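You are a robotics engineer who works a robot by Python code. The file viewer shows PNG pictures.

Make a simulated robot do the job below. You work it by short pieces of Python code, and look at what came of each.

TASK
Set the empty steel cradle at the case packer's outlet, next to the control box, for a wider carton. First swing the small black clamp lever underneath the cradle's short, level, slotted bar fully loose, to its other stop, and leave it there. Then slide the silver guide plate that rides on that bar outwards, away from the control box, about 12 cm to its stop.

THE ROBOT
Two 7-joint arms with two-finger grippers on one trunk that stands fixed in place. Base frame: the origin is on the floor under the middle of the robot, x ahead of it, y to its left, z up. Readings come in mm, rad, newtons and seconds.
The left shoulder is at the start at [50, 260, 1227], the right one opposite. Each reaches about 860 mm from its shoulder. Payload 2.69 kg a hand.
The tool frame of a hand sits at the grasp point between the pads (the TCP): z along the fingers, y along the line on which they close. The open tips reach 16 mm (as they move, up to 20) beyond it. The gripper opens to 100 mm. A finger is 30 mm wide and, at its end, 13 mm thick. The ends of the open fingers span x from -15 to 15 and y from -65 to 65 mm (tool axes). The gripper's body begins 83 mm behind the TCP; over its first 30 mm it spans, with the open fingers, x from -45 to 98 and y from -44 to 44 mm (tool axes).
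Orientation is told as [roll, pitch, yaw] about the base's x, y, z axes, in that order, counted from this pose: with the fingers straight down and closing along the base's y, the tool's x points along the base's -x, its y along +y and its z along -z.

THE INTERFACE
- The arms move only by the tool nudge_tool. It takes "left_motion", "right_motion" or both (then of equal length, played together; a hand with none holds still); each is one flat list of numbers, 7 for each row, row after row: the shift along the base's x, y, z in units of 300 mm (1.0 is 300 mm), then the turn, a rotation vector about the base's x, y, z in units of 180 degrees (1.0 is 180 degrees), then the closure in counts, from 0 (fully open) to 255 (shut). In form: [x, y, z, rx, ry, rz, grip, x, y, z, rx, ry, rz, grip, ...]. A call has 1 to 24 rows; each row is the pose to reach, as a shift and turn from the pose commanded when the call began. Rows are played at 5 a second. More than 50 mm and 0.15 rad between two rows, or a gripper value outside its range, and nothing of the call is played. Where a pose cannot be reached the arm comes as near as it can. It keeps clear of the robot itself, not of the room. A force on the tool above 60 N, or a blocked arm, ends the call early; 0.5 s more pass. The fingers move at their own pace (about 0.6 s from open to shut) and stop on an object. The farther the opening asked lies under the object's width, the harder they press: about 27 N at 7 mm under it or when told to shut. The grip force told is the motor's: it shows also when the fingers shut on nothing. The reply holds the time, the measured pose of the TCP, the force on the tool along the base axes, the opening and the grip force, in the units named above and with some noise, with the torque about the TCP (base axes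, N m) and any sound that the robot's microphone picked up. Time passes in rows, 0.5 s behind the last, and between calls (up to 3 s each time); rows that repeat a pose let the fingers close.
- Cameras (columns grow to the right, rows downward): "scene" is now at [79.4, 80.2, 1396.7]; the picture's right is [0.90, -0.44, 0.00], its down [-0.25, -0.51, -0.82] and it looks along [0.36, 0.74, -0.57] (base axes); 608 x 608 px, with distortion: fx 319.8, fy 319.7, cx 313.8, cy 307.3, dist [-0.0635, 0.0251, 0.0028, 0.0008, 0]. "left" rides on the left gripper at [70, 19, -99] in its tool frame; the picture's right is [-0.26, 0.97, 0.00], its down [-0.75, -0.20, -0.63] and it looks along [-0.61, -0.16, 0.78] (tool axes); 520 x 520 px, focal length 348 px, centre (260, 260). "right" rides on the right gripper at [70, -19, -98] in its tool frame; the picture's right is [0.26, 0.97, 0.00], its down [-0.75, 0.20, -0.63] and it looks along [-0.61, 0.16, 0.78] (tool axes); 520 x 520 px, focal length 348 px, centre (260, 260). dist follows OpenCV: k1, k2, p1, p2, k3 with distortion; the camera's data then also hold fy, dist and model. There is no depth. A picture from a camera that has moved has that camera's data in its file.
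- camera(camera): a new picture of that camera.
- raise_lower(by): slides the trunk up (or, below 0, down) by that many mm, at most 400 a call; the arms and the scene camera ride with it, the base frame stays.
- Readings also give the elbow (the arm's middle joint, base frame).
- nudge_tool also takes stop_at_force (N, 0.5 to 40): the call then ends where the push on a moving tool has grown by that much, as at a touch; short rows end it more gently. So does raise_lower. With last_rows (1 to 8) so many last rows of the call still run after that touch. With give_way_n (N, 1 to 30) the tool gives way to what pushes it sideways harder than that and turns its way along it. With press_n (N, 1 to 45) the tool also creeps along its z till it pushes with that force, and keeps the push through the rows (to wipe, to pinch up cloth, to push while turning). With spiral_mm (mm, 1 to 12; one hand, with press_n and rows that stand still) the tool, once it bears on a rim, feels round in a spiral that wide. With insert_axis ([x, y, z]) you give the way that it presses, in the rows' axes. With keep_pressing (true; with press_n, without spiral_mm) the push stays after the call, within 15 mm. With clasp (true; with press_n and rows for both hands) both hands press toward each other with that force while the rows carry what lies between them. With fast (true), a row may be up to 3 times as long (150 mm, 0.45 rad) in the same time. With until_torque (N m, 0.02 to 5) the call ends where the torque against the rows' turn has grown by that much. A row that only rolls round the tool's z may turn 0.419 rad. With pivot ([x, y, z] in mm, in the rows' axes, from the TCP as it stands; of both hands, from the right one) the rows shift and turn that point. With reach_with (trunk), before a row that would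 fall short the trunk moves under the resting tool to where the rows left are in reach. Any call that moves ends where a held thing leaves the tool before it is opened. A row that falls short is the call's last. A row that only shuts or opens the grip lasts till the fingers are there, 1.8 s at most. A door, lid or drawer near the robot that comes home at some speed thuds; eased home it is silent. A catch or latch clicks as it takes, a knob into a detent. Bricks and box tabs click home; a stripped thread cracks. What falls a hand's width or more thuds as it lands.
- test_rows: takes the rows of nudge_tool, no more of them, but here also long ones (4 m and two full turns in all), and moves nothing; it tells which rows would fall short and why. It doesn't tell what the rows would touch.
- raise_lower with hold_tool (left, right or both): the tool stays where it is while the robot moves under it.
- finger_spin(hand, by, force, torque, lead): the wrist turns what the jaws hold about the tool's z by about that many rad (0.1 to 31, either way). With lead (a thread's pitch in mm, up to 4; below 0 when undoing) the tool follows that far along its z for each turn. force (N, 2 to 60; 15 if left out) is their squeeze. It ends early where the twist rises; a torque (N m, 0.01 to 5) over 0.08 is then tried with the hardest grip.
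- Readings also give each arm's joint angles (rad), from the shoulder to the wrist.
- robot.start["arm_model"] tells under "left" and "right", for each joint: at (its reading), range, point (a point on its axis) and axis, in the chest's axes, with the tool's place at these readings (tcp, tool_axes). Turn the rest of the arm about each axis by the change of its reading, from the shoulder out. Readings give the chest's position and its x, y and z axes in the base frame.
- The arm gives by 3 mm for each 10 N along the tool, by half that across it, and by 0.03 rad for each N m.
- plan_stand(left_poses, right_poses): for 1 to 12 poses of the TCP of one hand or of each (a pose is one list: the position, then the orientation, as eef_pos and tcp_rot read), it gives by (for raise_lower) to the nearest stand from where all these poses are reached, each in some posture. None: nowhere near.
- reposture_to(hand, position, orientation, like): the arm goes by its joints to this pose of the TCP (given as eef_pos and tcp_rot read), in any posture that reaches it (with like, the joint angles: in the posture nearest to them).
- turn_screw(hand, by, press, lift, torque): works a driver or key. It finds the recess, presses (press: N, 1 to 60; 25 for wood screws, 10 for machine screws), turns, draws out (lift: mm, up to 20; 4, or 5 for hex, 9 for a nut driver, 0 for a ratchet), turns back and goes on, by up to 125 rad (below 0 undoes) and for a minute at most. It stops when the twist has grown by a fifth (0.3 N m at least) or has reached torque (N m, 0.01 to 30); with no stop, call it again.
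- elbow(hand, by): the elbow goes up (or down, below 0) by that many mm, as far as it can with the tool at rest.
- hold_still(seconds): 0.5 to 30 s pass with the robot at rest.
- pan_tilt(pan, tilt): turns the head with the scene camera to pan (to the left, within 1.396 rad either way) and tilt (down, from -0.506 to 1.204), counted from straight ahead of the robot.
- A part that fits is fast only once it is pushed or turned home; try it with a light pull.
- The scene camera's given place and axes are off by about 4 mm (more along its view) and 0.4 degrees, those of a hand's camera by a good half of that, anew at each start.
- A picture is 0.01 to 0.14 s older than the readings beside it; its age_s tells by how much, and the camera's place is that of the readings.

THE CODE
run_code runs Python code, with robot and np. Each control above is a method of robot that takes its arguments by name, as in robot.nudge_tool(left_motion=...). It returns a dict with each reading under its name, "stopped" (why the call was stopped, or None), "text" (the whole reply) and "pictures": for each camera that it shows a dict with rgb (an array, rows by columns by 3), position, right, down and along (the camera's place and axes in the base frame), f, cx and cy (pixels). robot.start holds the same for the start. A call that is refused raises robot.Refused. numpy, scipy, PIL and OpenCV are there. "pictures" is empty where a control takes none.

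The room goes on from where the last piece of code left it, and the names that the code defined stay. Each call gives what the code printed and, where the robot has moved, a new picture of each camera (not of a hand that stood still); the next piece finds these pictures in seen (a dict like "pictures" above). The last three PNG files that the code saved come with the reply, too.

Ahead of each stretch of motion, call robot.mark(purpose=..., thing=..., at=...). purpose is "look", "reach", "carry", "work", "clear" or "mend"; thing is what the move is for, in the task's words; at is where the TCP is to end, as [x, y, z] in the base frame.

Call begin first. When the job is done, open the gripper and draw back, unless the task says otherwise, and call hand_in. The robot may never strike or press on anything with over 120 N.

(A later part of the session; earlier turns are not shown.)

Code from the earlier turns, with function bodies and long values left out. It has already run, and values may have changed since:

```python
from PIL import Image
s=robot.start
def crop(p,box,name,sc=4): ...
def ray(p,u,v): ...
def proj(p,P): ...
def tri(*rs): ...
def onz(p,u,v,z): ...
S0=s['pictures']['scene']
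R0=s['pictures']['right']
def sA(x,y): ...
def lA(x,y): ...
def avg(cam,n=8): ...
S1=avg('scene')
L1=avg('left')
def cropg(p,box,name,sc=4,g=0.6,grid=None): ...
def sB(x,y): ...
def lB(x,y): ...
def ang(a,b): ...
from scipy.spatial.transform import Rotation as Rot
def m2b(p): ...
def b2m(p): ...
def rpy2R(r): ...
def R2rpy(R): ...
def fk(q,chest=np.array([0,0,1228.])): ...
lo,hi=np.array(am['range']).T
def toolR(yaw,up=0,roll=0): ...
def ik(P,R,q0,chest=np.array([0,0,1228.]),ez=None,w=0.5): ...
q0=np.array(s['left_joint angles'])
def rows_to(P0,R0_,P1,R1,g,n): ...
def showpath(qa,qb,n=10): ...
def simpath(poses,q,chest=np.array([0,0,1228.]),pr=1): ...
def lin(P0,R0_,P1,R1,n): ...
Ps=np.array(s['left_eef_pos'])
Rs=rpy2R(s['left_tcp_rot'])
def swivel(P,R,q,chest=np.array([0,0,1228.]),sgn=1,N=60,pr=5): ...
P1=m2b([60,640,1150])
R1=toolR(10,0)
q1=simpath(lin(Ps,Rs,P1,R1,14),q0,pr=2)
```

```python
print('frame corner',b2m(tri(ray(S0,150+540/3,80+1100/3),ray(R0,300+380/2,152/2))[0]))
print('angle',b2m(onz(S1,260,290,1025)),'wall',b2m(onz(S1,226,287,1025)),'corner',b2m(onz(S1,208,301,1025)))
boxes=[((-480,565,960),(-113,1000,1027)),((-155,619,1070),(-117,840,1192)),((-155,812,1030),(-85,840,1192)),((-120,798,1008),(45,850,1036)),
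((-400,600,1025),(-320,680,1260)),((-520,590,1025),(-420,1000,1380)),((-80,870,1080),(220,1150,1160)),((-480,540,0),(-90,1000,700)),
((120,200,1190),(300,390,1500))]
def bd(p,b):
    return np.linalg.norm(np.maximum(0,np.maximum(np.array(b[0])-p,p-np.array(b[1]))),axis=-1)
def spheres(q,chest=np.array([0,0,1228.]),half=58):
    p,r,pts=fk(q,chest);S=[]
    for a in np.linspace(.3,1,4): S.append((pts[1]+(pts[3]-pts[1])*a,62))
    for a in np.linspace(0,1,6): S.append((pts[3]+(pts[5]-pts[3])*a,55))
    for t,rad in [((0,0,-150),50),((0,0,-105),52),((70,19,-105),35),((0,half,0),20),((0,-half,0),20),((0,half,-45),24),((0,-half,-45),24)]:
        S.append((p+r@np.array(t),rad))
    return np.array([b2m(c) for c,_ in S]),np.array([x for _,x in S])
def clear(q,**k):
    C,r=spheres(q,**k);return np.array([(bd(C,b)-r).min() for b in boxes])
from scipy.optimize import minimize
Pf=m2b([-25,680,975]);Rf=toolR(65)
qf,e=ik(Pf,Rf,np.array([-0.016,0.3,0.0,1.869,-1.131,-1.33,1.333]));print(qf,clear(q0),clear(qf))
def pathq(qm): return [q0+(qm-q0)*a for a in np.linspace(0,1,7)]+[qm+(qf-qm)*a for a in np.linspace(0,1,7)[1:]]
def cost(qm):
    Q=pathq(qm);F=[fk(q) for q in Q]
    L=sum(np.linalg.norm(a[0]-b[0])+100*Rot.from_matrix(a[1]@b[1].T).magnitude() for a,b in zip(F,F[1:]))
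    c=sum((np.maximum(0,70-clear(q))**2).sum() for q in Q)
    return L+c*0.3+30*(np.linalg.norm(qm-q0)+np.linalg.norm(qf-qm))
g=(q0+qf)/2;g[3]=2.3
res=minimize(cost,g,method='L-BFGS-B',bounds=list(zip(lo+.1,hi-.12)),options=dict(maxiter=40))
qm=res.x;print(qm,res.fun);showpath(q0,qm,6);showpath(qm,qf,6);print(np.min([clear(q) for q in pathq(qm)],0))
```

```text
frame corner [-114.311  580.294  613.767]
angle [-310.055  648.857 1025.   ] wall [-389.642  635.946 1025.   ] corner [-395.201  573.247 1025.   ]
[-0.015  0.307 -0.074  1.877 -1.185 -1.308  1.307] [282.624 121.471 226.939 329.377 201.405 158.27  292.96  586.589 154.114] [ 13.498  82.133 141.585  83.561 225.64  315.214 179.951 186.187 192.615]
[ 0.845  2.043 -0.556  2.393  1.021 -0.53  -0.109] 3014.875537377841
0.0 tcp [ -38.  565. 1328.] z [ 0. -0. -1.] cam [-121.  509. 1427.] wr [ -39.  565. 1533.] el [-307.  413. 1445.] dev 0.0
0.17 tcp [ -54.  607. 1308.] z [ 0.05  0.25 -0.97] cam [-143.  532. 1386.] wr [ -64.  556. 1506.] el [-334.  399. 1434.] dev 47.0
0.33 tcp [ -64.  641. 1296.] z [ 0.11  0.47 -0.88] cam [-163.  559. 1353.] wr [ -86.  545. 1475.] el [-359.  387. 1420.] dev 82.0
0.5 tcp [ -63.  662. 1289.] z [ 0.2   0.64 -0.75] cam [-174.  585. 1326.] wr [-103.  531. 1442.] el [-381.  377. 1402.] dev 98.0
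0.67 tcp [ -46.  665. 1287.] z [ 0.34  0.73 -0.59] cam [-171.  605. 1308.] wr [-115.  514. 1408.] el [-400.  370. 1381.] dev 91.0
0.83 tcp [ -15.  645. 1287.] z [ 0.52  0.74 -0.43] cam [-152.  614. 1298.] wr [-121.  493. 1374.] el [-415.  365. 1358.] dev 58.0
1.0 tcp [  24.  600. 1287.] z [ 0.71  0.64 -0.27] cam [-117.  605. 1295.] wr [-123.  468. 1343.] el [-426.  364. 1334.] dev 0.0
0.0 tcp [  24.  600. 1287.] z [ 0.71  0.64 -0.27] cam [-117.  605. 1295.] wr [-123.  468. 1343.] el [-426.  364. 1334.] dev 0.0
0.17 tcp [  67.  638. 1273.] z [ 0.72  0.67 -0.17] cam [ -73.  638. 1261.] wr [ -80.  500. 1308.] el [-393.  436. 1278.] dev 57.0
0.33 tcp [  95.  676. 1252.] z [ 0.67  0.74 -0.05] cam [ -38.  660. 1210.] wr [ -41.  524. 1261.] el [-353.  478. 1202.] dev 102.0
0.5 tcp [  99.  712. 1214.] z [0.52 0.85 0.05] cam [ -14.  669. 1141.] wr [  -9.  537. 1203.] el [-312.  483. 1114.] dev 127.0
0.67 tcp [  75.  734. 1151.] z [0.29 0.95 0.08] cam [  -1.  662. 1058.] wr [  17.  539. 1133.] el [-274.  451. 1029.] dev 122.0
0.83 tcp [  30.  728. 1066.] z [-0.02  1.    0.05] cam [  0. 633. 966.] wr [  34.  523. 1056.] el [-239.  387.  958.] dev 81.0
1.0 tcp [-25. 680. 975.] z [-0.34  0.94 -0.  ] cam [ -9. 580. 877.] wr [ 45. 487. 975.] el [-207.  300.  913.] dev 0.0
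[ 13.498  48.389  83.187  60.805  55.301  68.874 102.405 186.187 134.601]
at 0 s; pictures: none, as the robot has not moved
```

```python
Pf=m2b([0,670,968]);Rf=toolR(65)
qf,e=ik(Pf,Rf,np.array([-0.016,0.3,0.0,1.869,-1.131,-1.33,1.333]));print(qf,clear(qf))
def cost(qm):
    Q=pathq(qm);F=[fk(q) for q in Q]
    L=sum(np.linalg.norm(a[0]-b[0])+150*Rot.from_matrix(a[1]@b[1].T).magnitude() for a,b in zip(F,F[1:]))
    c=sum((np.maximum(0,55-clear(q))**2).sum() for q in Q[:-1])
    return L+c*0.3+30*(np.linalg.norm(qm-q0)+np.linalg.norm(qf-qm))
for g in ([0.1,1.5,0.0,2.38,0.3,-1.2,1.4],[0.1,2.1,0.1,2.3,1.3,-1.3,1.25]):
    res=minimize(cost,np.array(g),method='L-BFGS-B',bounds=list(zip(lo+.1,hi-.1)),options=dict(maxiter=50))
    qm=res.x;print(qm,res.fun);showpath(q0,qm,6);showpath(qm,qf,6);print(np.min([clear(q) for q in pathq(qm)],0))
```

```text
[ 0.022  0.263 -0.127  1.836 -1.239 -1.335  1.319] [ 38.498  99.624 155.97   95.713 251.547 328.956 192.138 190.567 188.73 ]
[ 0.789  1.99  -0.349  2.413  1.27  -1.134  1.018] 1293.8390265613868
0.0 tcp [ -38.  565. 1328.] z [ 0. -0. -1.] cam [-121.  509. 1427.] wr [ -39.  565. 1533.] el [-307.  413. 1445.] dev 0.0
0.17 tcp [ -61.  587. 1308.] z [-0.    0.17 -0.98] cam [-136.  504. 1394.] wr [ -61.  551. 1510.] el [-334.  401. 1433.] dev 28.0
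0.33 tcp [ -78.  604. 1290.] z [ 0.01  0.34 -0.94] cam [-147.  503. 1358.] wr [ -79.  535. 1483.] el [-358.  391. 1417.] dev 47.0
0.5 tcp [ -84.  616. 1275.] z [ 0.05  0.48 -0.87] cam [-151.  503. 1322.] wr [ -93.  517. 1454.] el [-379.  384. 1398.] dev 56.0
0.67 tcp [ -78.  621. 1264.] z [ 0.11  0.61 -0.79] cam [-149.  502. 1287.] wr [-101.  497. 1425.] el [-396.  380. 1377.] dev 51.0
0.83 tcp [ -60.  616. 1257.] z [ 0.22  0.7  -0.68] cam [-138.  498. 1256.] wr [-106.  472. 1396.] el [-409.  378. 1354.] dev 33.0
1.0 tcp [ -33.  598. 1254.] z [ 0.36  0.75 -0.56] cam [-119.  489. 1231.] wr [-107.  445. 1369.] el [-418.  379. 1332.] dev 0.0
0.0 tcp [ -33.  598. 1254.] z [ 0.36  0.75 -0.56] cam [-119.  489. 1231.] wr [-107.  445. 1369.] el [-418.  379. 1332.] dev 0.0
0.17 tcp [  10.  656. 1254.] z [ 0.41  0.82 -0.39] cam [ -73.  554. 1204.] wr [ -75.  487. 1334.] el [-386.  446. 1269.] dev 70.0
0.33 tcp [  38.  704. 1235.] z [ 0.39  0.89 -0.23] cam [ -30.  604. 1163.] wr [ -42.  521. 1282.] el [-346.  481. 1189.] dev 118.0
0.5 tcp [  45.  738. 1190.] z [ 0.27  0.96 -0.12] cam [   1.  636. 1104.] wr [ -10.  542. 1214.] el [-304.  482. 1101.] dev 138.0
0.67 tcp [  36.  748. 1123.] z [ 0.08  0.99 -0.06] cam [  18.  645. 1030.] wr [  19.  544. 1135.] el [-263.  447. 1018.] dev 124.0
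0.83 tcp [  17.  726. 1044.] z [-0.14  0.99 -0.03] cam [ 21. 624. 947.] wr [  46.  523. 1050.] el [-225.  383.  951.] dev 77.0
1.0 tcp [ -0. 670. 968.] z [-0.34  0.94 -0.  ] cam [ 16. 570. 870.] wr [ 70. 477. 968.] el [-188.  297.  909.] dev 0.0
[ 32.505  46.082  66.872  51.111  56.828  69.461  97.354 190.567 137.376]
[ 0.788  1.982 -0.34   2.413  1.304 -1.132  0.952] 1294.818675431575
0.0 tcp [ -38.  565. 1328.] z [ 0. -0. -1.] cam [-121.  509. 1427.] wr [ -39.  565. 1533.] el [-307.  413. 1445.] dev 0.0
0.17 tcp [ -61.  586. 1308.] z [ 0.    0.17 -0.99] cam [-137.  505. 1394.] wr [ -61.  551. 1510.] el [-334.  401. 1432.] dev 28.0
0.33 tcp [ -76.  602. 1290.] z [ 0.02  0.33 -0.94] cam [-147.  503. 1359.] wr [ -79.  535. 1483.] el [-358.  392. 1416.] dev 48.0
0.5 tcp [ -81.  613. 1274.] z [ 0.06  0.47 -0.88] cam [-152.  503. 1323.] wr [ -93.  517. 1455.] el [-379.  385. 1397.] dev 57.0
0.67 tcp [ -74.  617. 1262.] z [ 0.13  0.59 -0.8 ] cam [-150.  501. 1288.] wr [-101.  496. 1426.] el [-396.  381. 1376.] dev 52.0
0.83 tcp [ -56.  611. 1255.] z [ 0.24  0.68 -0.69] cam [-139.  497. 1258.] wr [-105.  472. 1397.] el [-409.  380. 1353.] dev 33.0
1.0 tcp [ -28.  593. 1252.] z [ 0.38  0.73 -0.58] cam [-121.  488. 1232.] wr [-106.  444. 1370.] el [-418.  381. 1330.] dev 0.0
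0.0 tcp [ -28.  593. 1252.] z [ 0.38  0.73 -0.58] cam [-121.  488. 1232.] wr [-106.  444. 1370.] el [-418.  381. 1330.] dev 0.0
0.17 tcp [  13.  652. 1252.] z [ 0.43  0.81 -0.4 ] cam [ -75.  553. 1205.] wr [ -74.  486. 1335.] el [-385.  447. 1268.] dev 70.0
0.33 tcp [  40.  702. 1232.] z [ 0.4   0.88 -0.24] cam [ -32.  603. 1163.] wr [ -42.  521. 1282.] el [-345.  482. 1188.] dev 119.0
0.5 tcp [  47.  737. 1188.] z [ 0.28  0.95 -0.13] cam [  -0.  635. 1104.] wr [ -10.  542. 1215.] el [-304.  482. 1100.] dev 139.0
0.67 tcp [  37.  748. 1122.] z [ 0.09  0.99 -0.07] cam [  17.  644. 1029.] wr [  19.  544. 1135.] el [-263.  447. 1018.] dev 126.0
0.83 tcp [  17.  726. 1042.] z [-0.14  0.99 -0.04] cam [ 20. 623. 947.] wr [  46.  524. 1050.] el [-225.  383.  951.] dev 77.0
1.0 tcp [ -0. 670. 968.] z [-0.34  0.94 -0.  ] cam [ 16. 570. 870.] wr [ 70. 477. 968.] el [-188.  297.  909.] dev 0.0
[ 32.53   46.109  67.271  50.917  56.466  69.588  97.158 190.567 137.446]
at 0 s; pictures: none, as the robot has not moved
```

```python
def st(r):
    global cur
    cur=r
    print('stopped',r['stopped'],'| tcp',b2m(r['left_eef_pos']).round(1),'z',b2m(rpy2R(r['left_tcp_rot'])[:,2]),'F',b2m(r['left_wrist_force']).round(1),'M',b2m(r['left_moment']).round(2),'gap',r['left_finger_gap'],r['left_grip_force'])
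    print('   q',r['left_joint angles'],'el',b2m(r['left_elbow']).round(),'chest',r['chest position'])
robot.mark(purpose='reach',thing='small black clamp lever under the slotted bar',at=[float(x) for x in Pf])
pm,rm,_=fk(qm)
r=robot.reposture_to(hand='left',position=pm.tolist(),orientation=R2rpy(rm).tolist(),like=qm.tolist());st(r)
if r['stopped'] is None and np.abs(np.array(r['left_joint angles'])-qm).max()<0.15:
    Rf=toolR(65,-1)
    r=robot.reposture_to(hand='left',position=Pf.tolist(),orientation=R2rpy(Rf).tolist(),like=qf.tolist());st(r)
print(r['text'])
```

```text
stopped None | tcp [ -28.6  591.6 1251. ] z [ 0.38   0.726 -0.573] F [-0.3  0.7  0.2] M [-0.04  0.02 -0.01] gap 100.1 0.0
   q [0.791, 1.981, -0.339, 2.414, 1.304, -1.134, 0.949] el [-419.  380. 1326.] chest [-0.1, -0.4, 1228.2]
stopped None | tcp [  0.4 669.4 968.9] z [-0.338  0.941 -0.017] F [-0.   0.1 -0.4] M [-0.02 -0.01  0.04] gap 100.1 0.1
   q [0.347, 0.826, -0.81, 1.852, -0.716, -1.873, 1.655] el [-246.  450. 1014.] chest [0.1, 0.7, 1226.2]
t: 5.3
left_eef_pos: [473.6, 473.1, 968.9]
left_tcp_rot: [0.194, -1.553, 0.936]
left_wrist_force: [0.1, 0.1, -0.4]
left_moment: [-0.02, 0.01, 0.04]
left_finger_gap: 100.1
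left_grip_force: 0.1
left_joint angles: [0.347, 0.826, -0.81, 1.852, -0.716, -1.873, 1.655]
left_elbow: [144.3, 492.2, 1013.5]
right_eef_pos: [370.9, 64.1, 1218.8]
right_tcp_rot: [0.001, 0.001, 0.0]
right_wrist_force: [0.3, 0.0, 0.3]
right_moment: [0.02, 0.0, -0.01]
right_finger_gap: 100.0
right_grip_force: 0.1
right_joint angles: [2.023, 0.037, -1.461, 1.531, -1.121, 1.702, -1.593]
right_elbow: [346.1, -251.8, 1371.6]
trunk travel left (down, up): [-285.0, 38.0]
chest position: [0.1, 0.7, 1226.2]
chest axes: [[1.0, 0.0, 0.0], [0.0, 1.0, 0.0], [0.0, 0.0, 1.0]]
head pan, tilt: [1.114, 0.604]
at 5 s; pictures: scene, left
```

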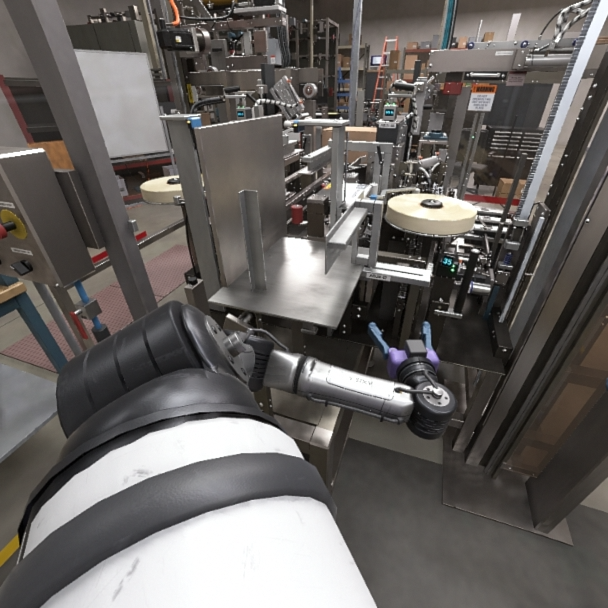

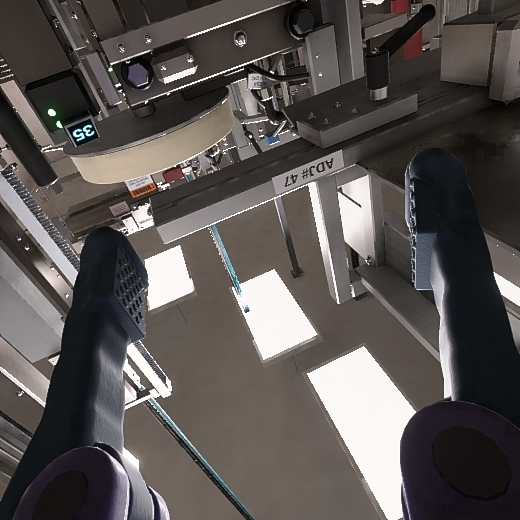

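```python
S2=avg('scene');L2=avg('left')
cropg(L2,(280,0,520,200),'a.png',5,0.6)
a=(255*(L2['rgb']/255.)**0.65).astype(np.uint8)
Image.fromarray(a).rotate(180).resize((1040,1040),Image.LANCZOS).save('b.png')
cropg(S2,(290,230,450,390),'c.png',6,0.6)
for nm,px in dict(hubtop=(379,97),hubbot=(376,50),tip=(432,9),barc=(164,243),labelL=(342,150)).items():
    o,d=ray(L2,*px);print(nm,b2m(o),b2m(d))
    for z in (1035,1010,990,970,950): print('   ',b2m(onz(L2,*px,z)).round())
```

```text
hubtop [ 16.263 569.787 899.7  ] [-0.529  0.8    0.283]
    [-237.  952. 1035.]
    [-190.  882. 1010.]
    [-152.  825.  990.]
    [-115.  769.  970.]
    [-78. 712. 950.]
hubbot [ 16.263 569.787 899.7  ] [-0.541  0.821  0.183]
    [-384. 1177. 1035.]
    [-310. 1065. 1010.]
    [-251.  975.  990.]
    [-192.  885.  970.]
    [-133.  795.  950.]
tip [ 16.263 569.787 899.7  ] [-0.641  0.756  0.131]
    [-644. 1349. 1035.]
    [-522. 1205. 1010.]
    [-424. 1090.  990.]
    [-327.  975.  970.]
    [-229.  859.  950.]
barc [ 16.263 569.787 899.7  ] [0.114 0.877 0.467]
    [  49.  824. 1035.]
    [  43.  777. 1010.]
    [ 38. 739. 990.]
    [ 33. 702. 970.]
    [ 29. 664. 950.]
labelL [ 16.263 569.787 899.7  ] [-0.422  0.82   0.386]
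    [-132.  857. 1035.]
    [-104.  804. 1010.]
    [-82. 761. 990.]
    [-61. 719. 970.]
    [-39. 677. 950.]
at 5 s; pictures: a.png, b.png, c.png
```

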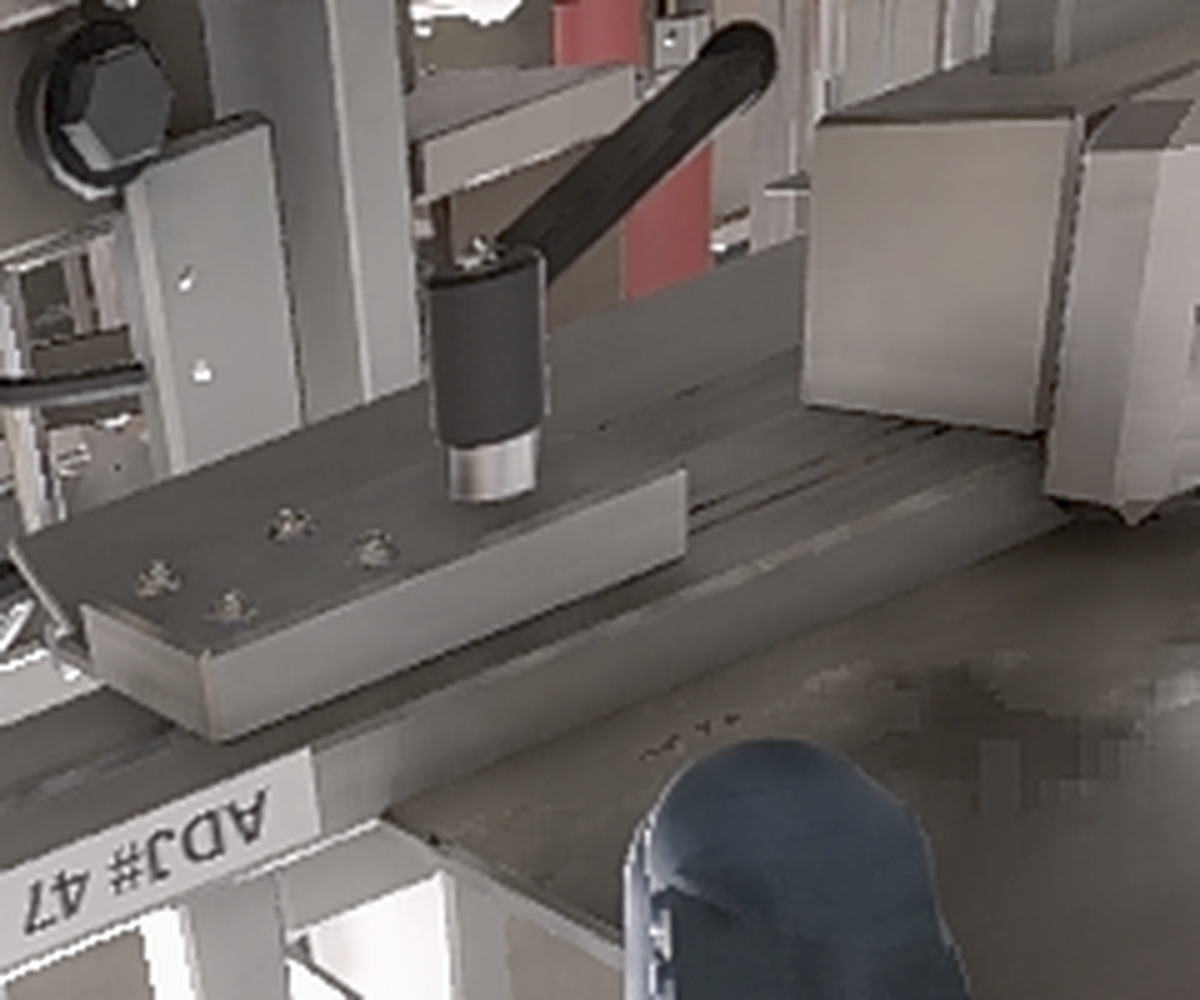

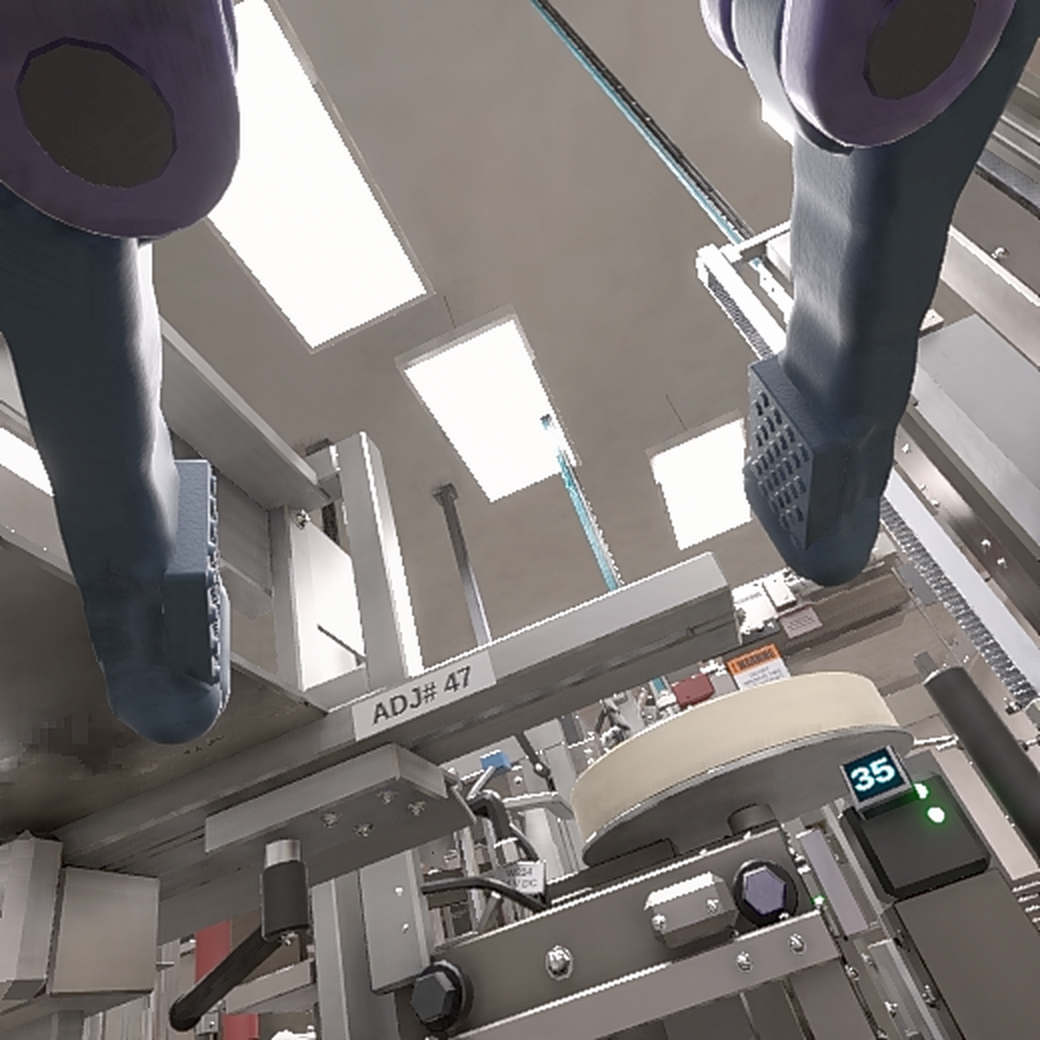

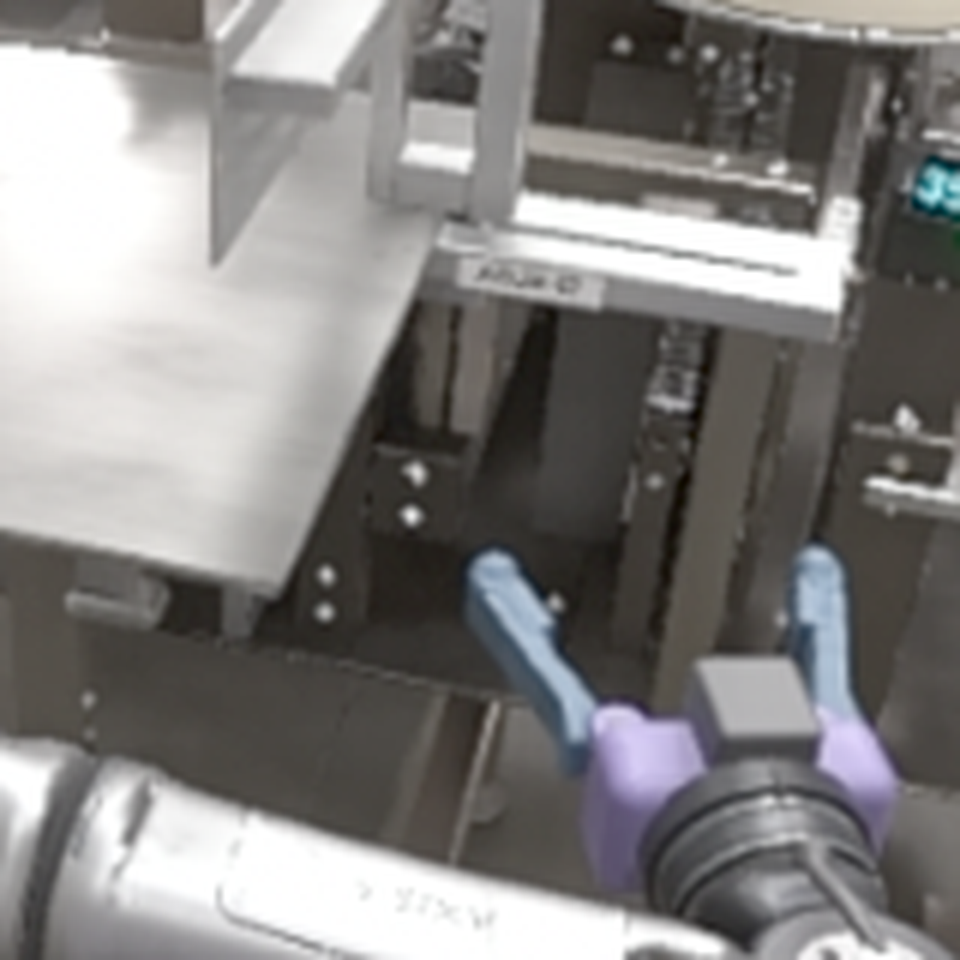

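```python
def lC(x,y): return (280+x/5-.5,y/5-.5)
def lR(x,y): return (519.5-x/2,519.5-y/2)
def sC(x,y): return (290+x/6-.5,230+y/6-.5)
def onm(p,px,ax,val):
    o,d=ray(p,*px);o=b2m(o);d=b2m(d);return o+d*(val-o[ax])/d[ax]
def T(*a):
    P,e=tri(*a);return b2m(P).round(1),e
print('bar corner',T(ray(L2,*lR(710,552)),ray(S1,*sB(920,772)),ray(L1,*lB(58,1145))))
print('label topL',T(ray(L2,*lR(351,709)),ray(S1,*sB(420,703)),ray(L1,*lB(505,668))))
print('label botL',T(ray(L2,*lR(357,740)),ray(S1,*sB(412,745)),ray(L1,*lB(478,645))))
print('plate/bar',T(ray(L2,*lC(385,815)),ray(S1,*sB(385,688)),ray(L1,*lB(555,633))))
print('post top',T(ray(L2,*lR(363,432)),ray(S1,*sB(540,155))))
print('bar bottom front',onm(L2,lR(729,587),1,797),'rear?',[onm(L2,lR(741,643),2,z) for z in (1008,1010)])
for z in (988,992,996):
    print(z,'carriage',[onm(L2,lC(*x),2,z).round(1) for x in [(207,655),(683,470),(82,605),(15,545),(493,490)]])
print('carriage top', [onm(L2,lC(*x),2,1008).round(1) for x in [(222,742),(687,553)]])
print('block', [onm(L2,lC(*x),2,1008).round(1) for x in [(803,405),(1035,430)]],[onm(L2,lC(*x),2,1020).round(1) for x in [(1045,495),(1135,522)]])
Rt=rpy2R(cur['left_tcp_rot']);Pt=np.array(cur['left_eef_pos'])
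for x in [(695,660),(792,658),(815,733),(718,737),(718,757)]:
    o,d=ray(S2,*sC(*x));o=Rt.T@(o-Pt);d=Rt.T@d
    print([ (o+d*(y-o[1])/d[1]).round() for y in (-17,0,17)])
cropg(S1,(315,0,475,190),'a.png',5,0.6)
cropg(S2,(350,310,470,445),'b.png',8,0.7)
```

```text
bar corner (array([  46.8,  806.6, 1027.3]), [0.7, 1.6, 1.4])
label topL (array([-102.6,  805.7, 1024.1]), [2.6, 3.0, 0.6])
label botL (array([-102.8,  805.2, 1010.3]), [1.3, 2.0, 0.7])
plate/bar (array([-113.8,  806.7, 1026.8]), [2.9, 3.0, 0.3])
post top (array([ -86.1,  825.2, 1189.3]), [0.9, 0.9])
bar bottom front [  45.778  797.    1005.959] rear? [array([  46.846,  855.356, 1008.   ]), array([  47.41,  860.63, 1010.  ])]
988 carriage [array([-87.9, 799.8, 988. ]), array([-164.8,  797.4,  988. ]), array([-86.2, 839.9, 988. ]), array([-92.8, 884.4, 988. ]), array([-147.7,  819.1,  988. ])]
992 carriage [array([-92.6, 810.2, 992. ]), array([-173. ,  807.7,  992. ]), array([-90.9, 852.2, 992. ]), array([-97.8, 898.7, 992. ]), array([-155.2,  830.4,  992. ])]
996 carriage [array([-97.3, 820.7, 996. ]), array([-181.2,  818.1,  996. ]), array([-95.5, 864.4, 996. ]), array([-102.7,  912.9,  996. ]), array([-162.6,  841.7,  996. ])]
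carriage top [array([ -95.2,  815.6, 1008. ]), array([-179.7,  815.1, 1008. ])]
block [array([-237.7,  856.6, 1008. ]), array([-240.1,  808. , 1008. ])] [array([-245. ,  809.1, 1020. ]), array([-241.1,  788.5, 1020. ])]
[array([ 19., -17.,  -1.]), array([-17.,   0., -45.]), array([-53.,  17., -88.])]
[array([-45., -17., -78.]), array([ -76.,    0., -115.]), array([-106.,   17., -153.])]
[array([ -39.,  -17., -106.]), array([ -70.,    0., -141.]), array([-101.,   17., -175.])]
[array([ 25., -17., -36.]), array([-12.,   0., -77.]), array([ -48.,   17., -117.])]
[array([ 30., -17., -40.]), array([ -6.,   0., -80.]), array([ -43.,   17., -121.])]
at 5 s; pictures: a.png, b.png
```

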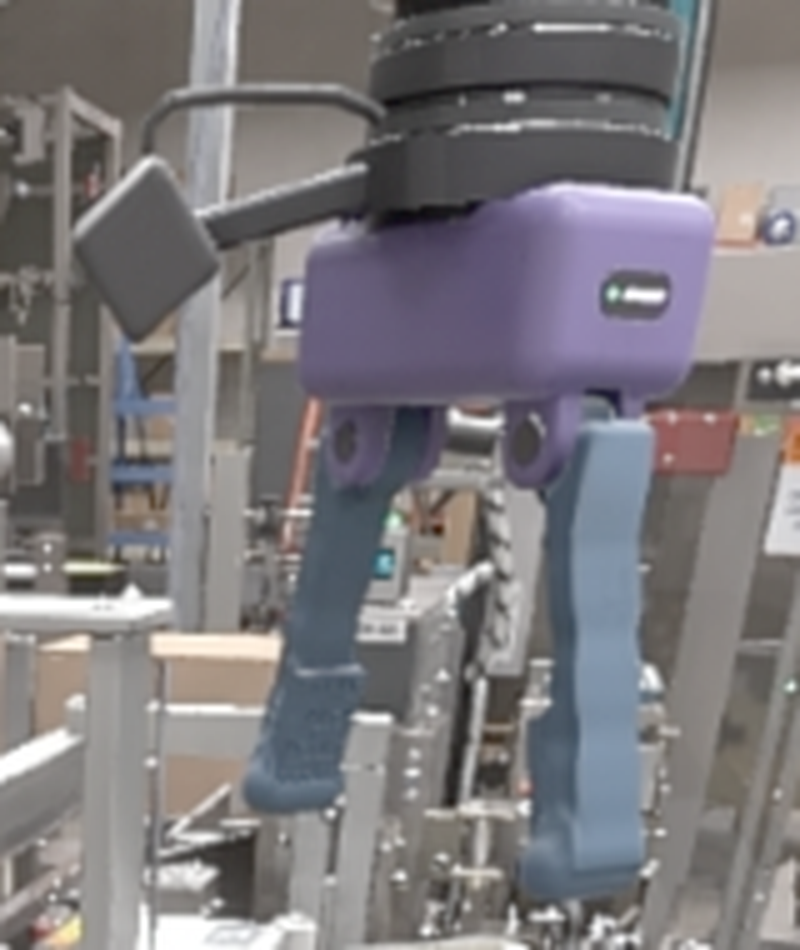

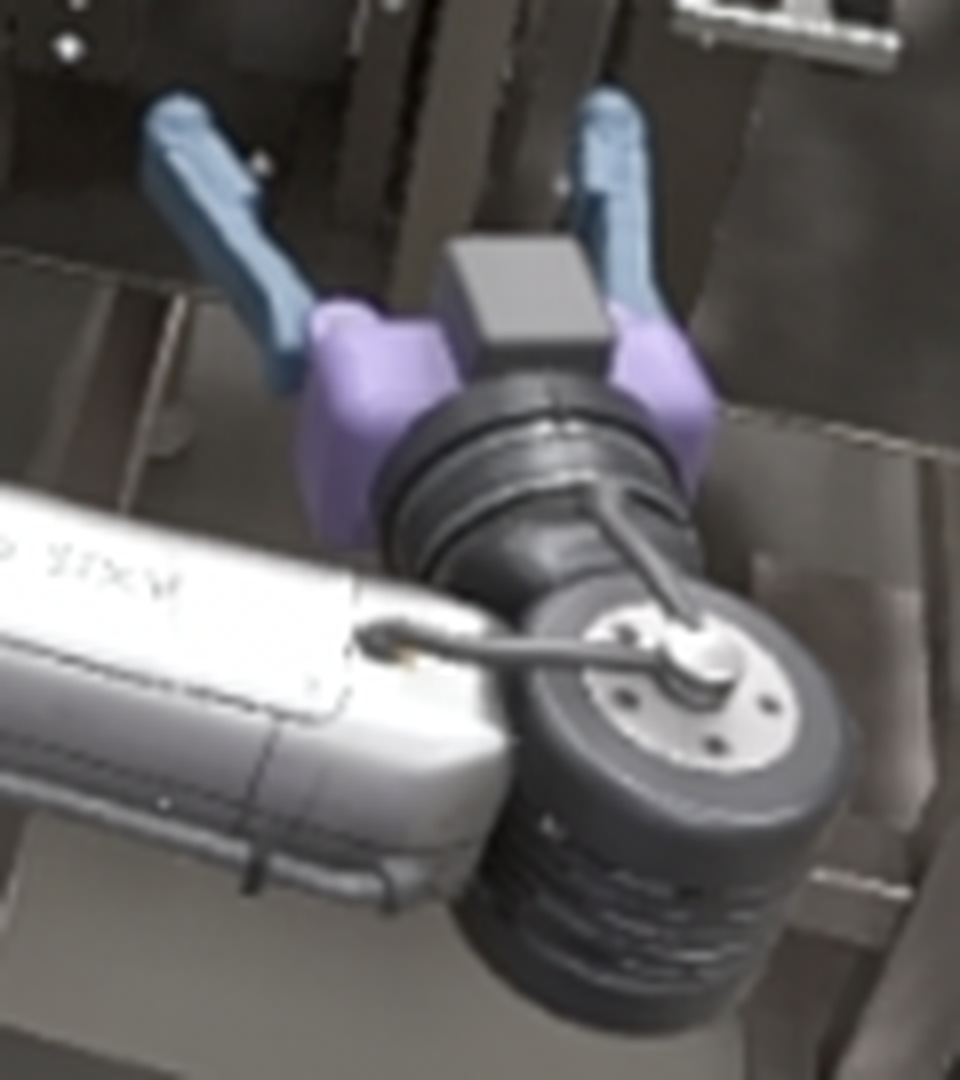

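```python
q=np.array(cur['left_joint angles'])
for dz in range(0,-290,-40):
    ch=np.array([0,0,1226.+dz]);q,e=ik(Pt,Rt,q,ch,w=2);print(dz,q.round(2),round(e,1),b2m(fk(q,ch)[2][3]).round())
qlow=q
for roll in (0,90,-90):
    print(roll);simpath(lin(Pt,Rt,m2b([-205,840,950]),toolR(70,15,roll),12),qlow,ch,pr=3)
cropg(S2,(200,285,360,400),'a.png',7,0.55)
cropg(S1,(200,285,380,470),'b.png',6,0.55)
```

```text
0 [ 0.35  0.83 -0.81  1.85 -0.72 -1.87  1.65] 0.0 [-248.  450. 1011.]
-40 [ 0.39  0.86 -0.78  1.94 -0.68 -1.91  1.57] 0.0 [-250.  459.  983.]
-80 [ 0.43  0.89 -0.75  2.02 -0.65 -1.94  1.48] 0.0 [-250.  469.  955.]
-120 [ 0.49  0.92 -0.71  2.08 -0.61 -1.97  1.38] 0.0 [-248.  479.  927.]
-160 [ 0.56  0.92 -0.68  2.13 -0.57 -2.    1.28] 0.0 [-242.  488.  897.]
-200 [ 0.6   0.89 -0.59  2.16 -0.58 -2.    1.14] 0.0 [-229.  492.  857.]
-240 [ 0.66  0.85 -0.51  2.17 -0.58 -2.    1.  ] 0.0 [-211.  497.  819.]
-280 [ 0.75  0.8  -0.46  2.17 -0.59 -2.    0.86] 0.0 [-189.  505.  785.]
0
1 [ 0.69  0.86 -0.41  2.17 -0.56 -1.94  0.9 ] 0.0 tcp [-17. 684. 967.] wr [ 54. 491. 966.] el [-211.  502.  786.]
4 [ 0.5   1.02 -0.25  2.12 -0.48 -1.77  1.04] 0.0 tcp [-68. 726. 963.] wr [  7. 536. 947.] el [-274.  488.  800.]
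7 [ 0.27  1.15 -0.08  2.02 -0.45 -1.6   1.2 ] 0.0 tcp [-119.  769.  958.] wr [-41. 582. 928.] el [-322.  471.  821.]
10 [ 0.06  1.21  0.1   1.88 -0.48 -1.42  1.34] 0.0 tcp [-171.  812.  953.] wr [-89. 629. 909.] el [-349.  457.  834.]
12 [-0.02  1.22  0.18  1.76 -0.54 -1.3   1.42] 0.0 tcp [-205.  840.  950.] wr [-121.  661.  897.] el [-357.  451.  836.]
90
1 [ 0.72  0.87 -0.44  2.16 -0.54 -1.97  0.79] 0.0 tcp [-17. 684. 967.] wr [ 57. 492. 968.] el [-212.  506.  794.]
4 [ 0.63  1.1  -0.43  2.09 -0.41 -1.88  0.61] 0.0 tcp [-68. 726. 963.] wr [ 16. 540. 951.] el [-278.  501.  831.]
7 [ 0.54  1.32 -0.45  2.   -0.32 -1.74  0.46] 0.0 tcp [-119.  769.  958.] wr [-30. 586. 931.] el [-330.  487.  879.]
10 [ 0.45  1.51 -0.52  1.87 -0.28 -1.58  0.31] 0.0 tcp [-171.  812.  953.] wr [-83. 631. 910.] el [-360.  472.  926.]
12 [ 0.4   1.59 -0.57  1.76 -0.3  -1.45  0.2 ] 0.0 tcp [-205.  840.  950.] wr [-121.  661.  897.] el [-370.  465.  949.]
-90
1 [ 0.66  0.84 -0.37  2.18 -0.57 -1.91  1.  ] 0.0 tcp [-17. 684. 967.] wr [ 50. 490. 966.] el [-210.  497.  778.]
4 [ 0.4   0.89 -0.08  2.15 -0.55 -1.64  1.43] 0.0 tcp [-68. 726. 963.] wr [ -3. 533. 945.] el [-258.  470.  760.]
7 [ 0.23  0.83  0.18  2.05 -0.61 -1.36  1.83] 0.0 tcp [-119.  769.  958.] wr [-52. 578. 924.] el [-274.  442.  737.]
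10 [ 0.21  0.75  0.34  1.89 -0.7  -1.1   2.23] 0.0 tcp [-171.  812.  953.] wr [-95. 627. 906.] el [-262.  429.  717.]
12 [ 0.26  0.7   0.43  1.76 -0.78 -0.95  2.5 ] 0.0 tcp [-205.  840.  950.] wr [-121.  661.  897.] el [-245.  431.  711.]
at 5 s; pictures: a.png, b.png
```

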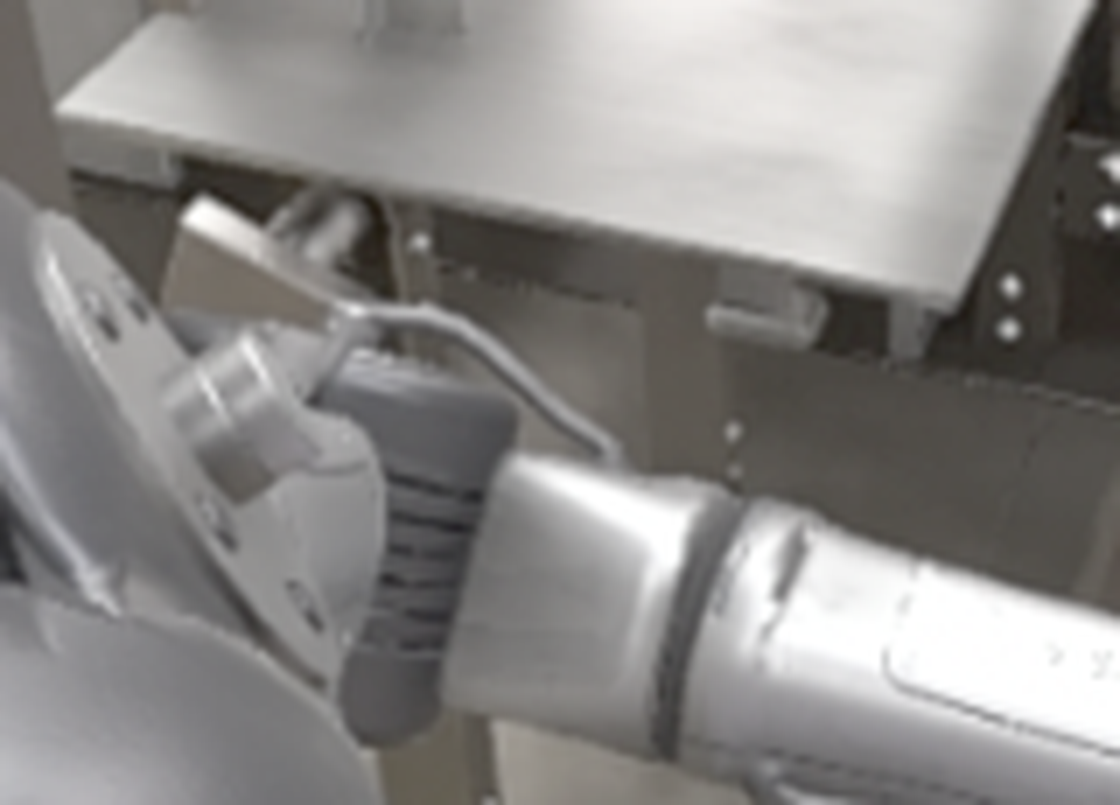

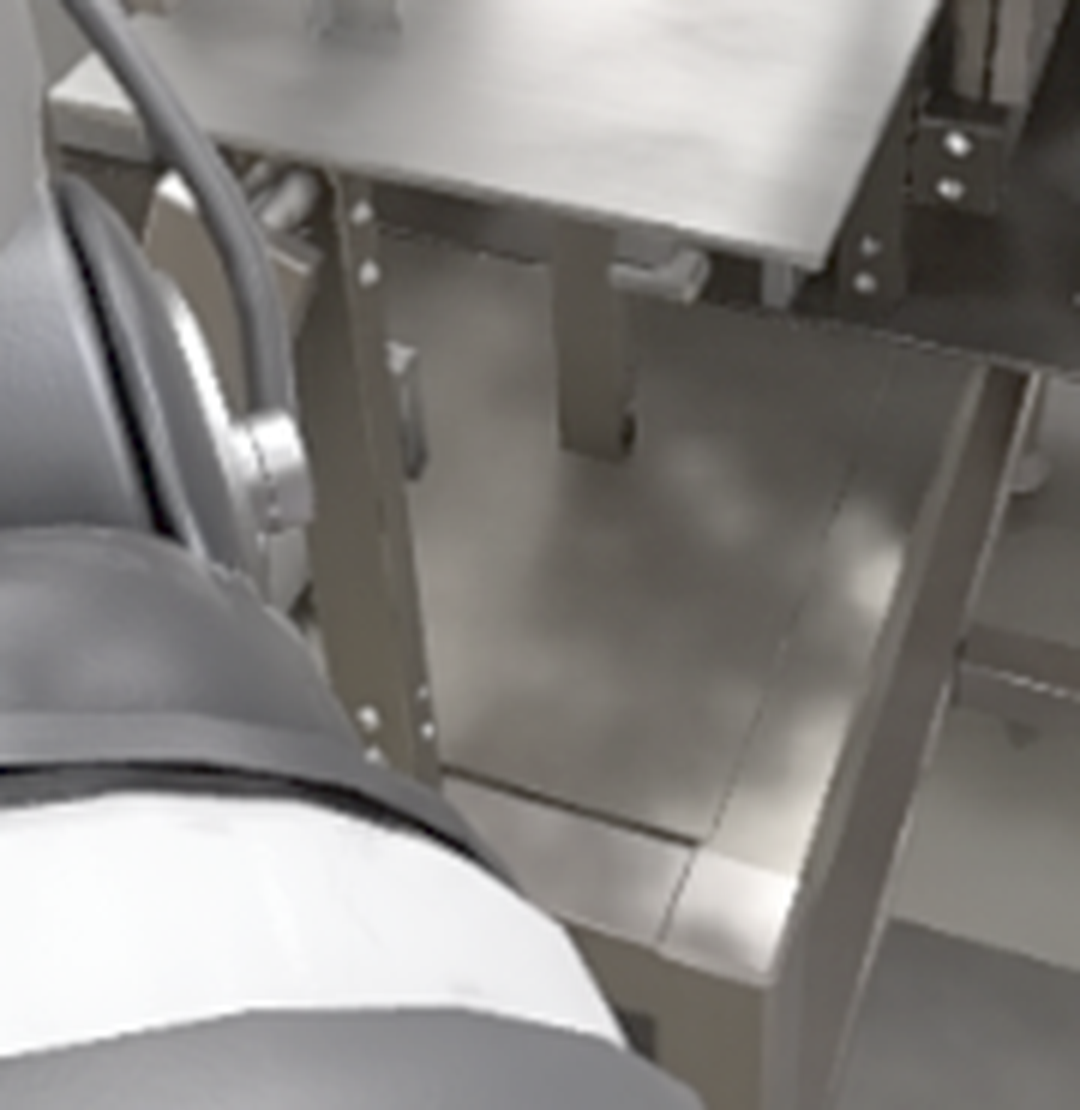

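```python
for ez in (950,925):
    q,e=ik(Pt,Rt,np.array(cur['left_joint angles']),np.array([0,0,1226.]),ez=ez,w=0.02)
    for dz in range(0,-290,-40):
        ch=np.array([0,0,1226.+dz]);q,e=ik(Pt,Rt,q,ch,w=2)
        if dz in(0,-160,-280): print(dz,q.round(2),round(e,1),b2m(fk(q,ch)[2][3]).round(),fk(q,ch)[2][3].round())
    qlow=q
    for roll in (0,90,-90):
        print(roll);simpath(lin(Pt,Rt,m2b([-205,840,950]),toolR(70,15,roll),12),qlow,ch,pr=6)
```

```text
0 [ 0.12  0.58 -0.43  1.85 -0.98 -1.64  1.45] 0.0 [-235.  379.  950.] [102. 434. 950.]
-160 [ 0.34  0.64 -0.33  2.13 -0.83 -1.78  1.02] 0.0 [-209.  431.  820.] [157. 453. 820.]
-280 [ 0.66  0.64 -0.3   2.17 -0.73 -1.89  0.71] 0.0 [-157.  482.  746.] [230. 452. 746.]
0
1 [ 0.61  0.68 -0.25  2.17 -0.7  -1.83  0.74] 0.0 tcp [-17. 684. 967.] wr [ 54. 491. 966.] el [-178.  480.  745.]
7 [ 0.28  0.9   0.09  2.02 -0.6  -1.47  0.97] 0.0 tcp [-119.  769.  958.] wr [-41. 582. 928.] el [-278.  455.  754.]
12 [ 0.11  0.97  0.29  1.76 -0.67 -1.14  1.19] 0.0 tcp [-205.  840.  950.] wr [-121.  661.  897.] el [-316.  441.  767.]
90
1 [ 0.63  0.71 -0.28  2.16 -0.69 -1.87  0.63] 0.0 tcp [-17. 684. 967.] wr [ 57. 492. 968.] el [-180.  485.  752.]
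7 [ 0.37  1.16 -0.17  2.   -0.45 -1.67  0.29] 0.0 tcp [-119.  769.  958.] wr [-30. 586. 931.] el [-313.  479.  826.]
12 [ 0.04  1.62 -0.23  1.76 -0.28 -1.46  0.23] 0.0 tcp [-205.  840.  950.] wr [-121.  661.  897.] el [-368.  466.  959.]
-90
1 [ 0.59  0.66 -0.21  2.18 -0.71 -1.8   0.84] 0.0 tcp [-17. 684. 967.] wr [ 50. 490. 966.] el [-174.  474.  737.]
7 [ 0.3   0.61  0.28  2.05 -0.69 -1.22  1.64] 0.0 tcp [-119.  769.  958.] wr [-52. 578. 924.] el [-218.  425.  697.]
12 [ 0.38  0.51  0.54  1.76 -0.83 -0.78  2.3 ] 0.0 tcp [-205.  840.  950.] wr [-121.  661.  897.] el [-182.  424.  689.]
0 [ 0.06  0.43 -0.27  1.85 -1.1  -1.5   1.36] 0.0 [-216.  338.  925.] [ 87. 392. 925.]
-160 [ 0.29  0.47 -0.19  2.13 -0.95 -1.64  0.9 ] 0.0 [-179.  394.  787.] [152. 405. 787.]
-280 [ 0.61  0.47 -0.18  2.17 -0.85 -1.76  0.58] 0.0 [-120.  454.  715.] [236. 406. 715.]
0
1 [ 0.57  0.51 -0.12  2.17 -0.82 -1.71  0.6 ] 0.0 tcp [-17. 684. 967.] wr [ 54. 491. 966.] el [-139.  453.  713.]
7 [ 0.32  0.7   0.19  2.02 -0.7  -1.34  0.81] 0.0 tcp [-119.  769.  958.] wr [-41. 582. 928.] el [-233.  439.  714.]
12 [ 0.2   0.79  0.37  1.76 -0.75 -1.02  1.02] 0.0 tcp [-205.  840.  950.] wr [-121.  661.  897.] el [-273.  434.  728.]
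90
1 [ 0.59  0.54 -0.15  2.16 -0.81 -1.75  0.49] 0.0 tcp [-17. 684. 967.] wr [ 57. 492. 968.] el [-143.  460.  719.]
7 [ 0.33  0.95  0.    2.   -0.59 -1.56  0.1 ] 0.0 tcp [-119.  769.  958.] wr [-30. 586. 931.] el [-280.  467.  771.]
12 [-0.03  1.24  0.18  1.76 -0.53 -1.31 -0.13] 0.0 tcp [-205.  840.  950.] wr [-121.  661.  897.] el [-359.  452.  842.]
-90
1 [ 0.55  0.48 -0.1   2.18 -0.82 -1.67  0.71] 0.0 tcp [-17. 684. 967.] wr [ 50. 490. 966.] el [-134.  447.  707.]
7 [ 0.36  0.44  0.36  2.05 -0.73 -1.09  1.49] 0.0 tcp [-119.  769.  958.] wr [-52. 578. 924.] el [-166.  410.  677.]
12 [ 0.49  0.36  0.65  1.76 -0.83 -0.65  2.11] 0.0 tcp [-205.  840.  950.] wr [-121.  661.  897.] el [-127.  420.  685.]
at 5 s; pictures: none, as the robot has not moved
```

```python
robot.mark(purpose='reach',thing='small black clamp lever under the slotted bar',at=[float(x) for x in Pt])
r=robot.elbow(hand='left',by=-70);st(r)
if r['stopped'] is None:
    r=robot.raise_lower(by=-275,hold_tool='left');st(r)
print(r['text'])
```

```text
stopped None | tcp [  0.2 669.7 969.3] z [-0.34   0.94  -0.021] F [-0.8 -0.  -0.8] M [-0.01 -0.01 -0.01] gap 100.1 0.1
   q [0.105, 0.546, -0.387, 1.85, -1.005, -1.611, 1.426] el [-233.  370.  947.] chest [0.5, -0.5, 1227.4]
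stopped None | tcp [  0.1 669.7 969.3] z [-0.338  0.941 -0.02 ] F [ 0.6 -0.   0.6] M [ 0.    0.   -0.01] gap 100.1 0.0
   q [0.625, 0.593, -0.265, 2.171, -0.768, -1.85, 0.686] el [-150.  471.  740.] chest [1.4, -0.3, 951.9]
t: 11.0
left_eef_pos: [473.6, 473.5, 969.3]
left_tcp_rot: [0.203, -1.55, 0.927]
left_wrist_force: [0.4, -0.4, 0.6]
left_moment: [0.0, 0.0, -0.01]
left_finger_gap: 100.1
left_grip_force: 0.0
left_joint angles: [0.625, 0.593, -0.265, 2.171, -0.768, -1.85, 0.686]
left_elbow: [226.7, 438.7, 740.3]
right_eef_pos: [371.6, 63.2, 943.8]
right_tcp_rot: [0.001, 0.001, 0.0]
right_wrist_force: [-0.5, 0.4, 0.3]
right_moment: [0.01, 0.0, 0.03]
right_finger_gap: 100.0
right_grip_force: 0.1
right_joint angles: [2.019, 0.038, -1.463, 1.534, -1.124, 1.7, -1.592]
right_elbow: [347.7, -253.1, 1100.3]
trunk travel left (down, up): [-10.0, 313.0]
chest position: [1.4, -0.3, 951.9]
chest axes: [[1.0, 0.0, 0.0], [0.0, 1.0, 0.0], [0.0, 0.0, 1.0]]
head pan, tilt: [1.114, 0.604]
at 11 s; pictures: scene, right
```

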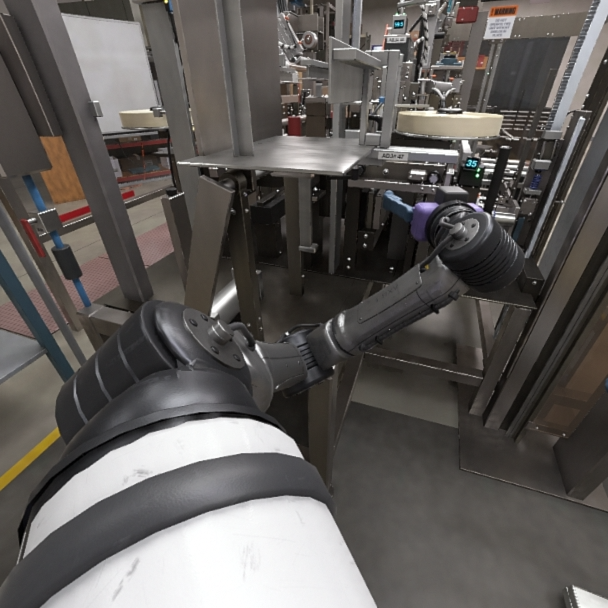

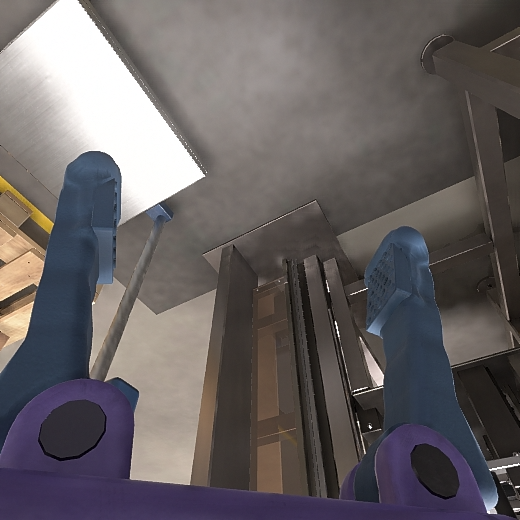

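```python
S3=avg('scene',12);L3=avg('left')
cropg(S3,(270,140,410,300),'a.png',7,0.5)
from PIL import ImageDraw
box=(305,155,385,215);sc=14
cropg(S3,box,'b.png',sc,0.5)
im=Image.open('b.png');dr=ImageDraw.Draw(im)
o,d=ray(L2,*lC(745,55))
for t in (270,300,330,350,370,390):
    x,y=proj(S3,o+d*t);x=(x+.5-box[0])*sc;y=(y+.5-box[1])*sc;dr.ellipse((x-3,y-3,x+3,y+3),outline='red');print(t,b2m(o+d*t).round(1),round(x),round(y))
for z in (994,960):
    x,y=proj(S3,m2b([-159,836,z]));x=(x+.5-box[0])*sc;y=(y+.5-box[1])*sc;dr.ellipse((x-3,y-3,x+3,y+3),outline='lime')
im.save('c.png')
```

```text
270 [-155.3  775.2  935.5] 578 605
300 [-174.4  798.   939.4] 495 529
330 [-193.4  820.8  943.4] 417 458
350 [-206.1  836.   946.1] 368 413
370 [-218.8  851.2  948.7] 320 369
390 [-231.6  866.5  951.4] 275 328
at 11 s; pictures: a.png, b.png, c.png
```

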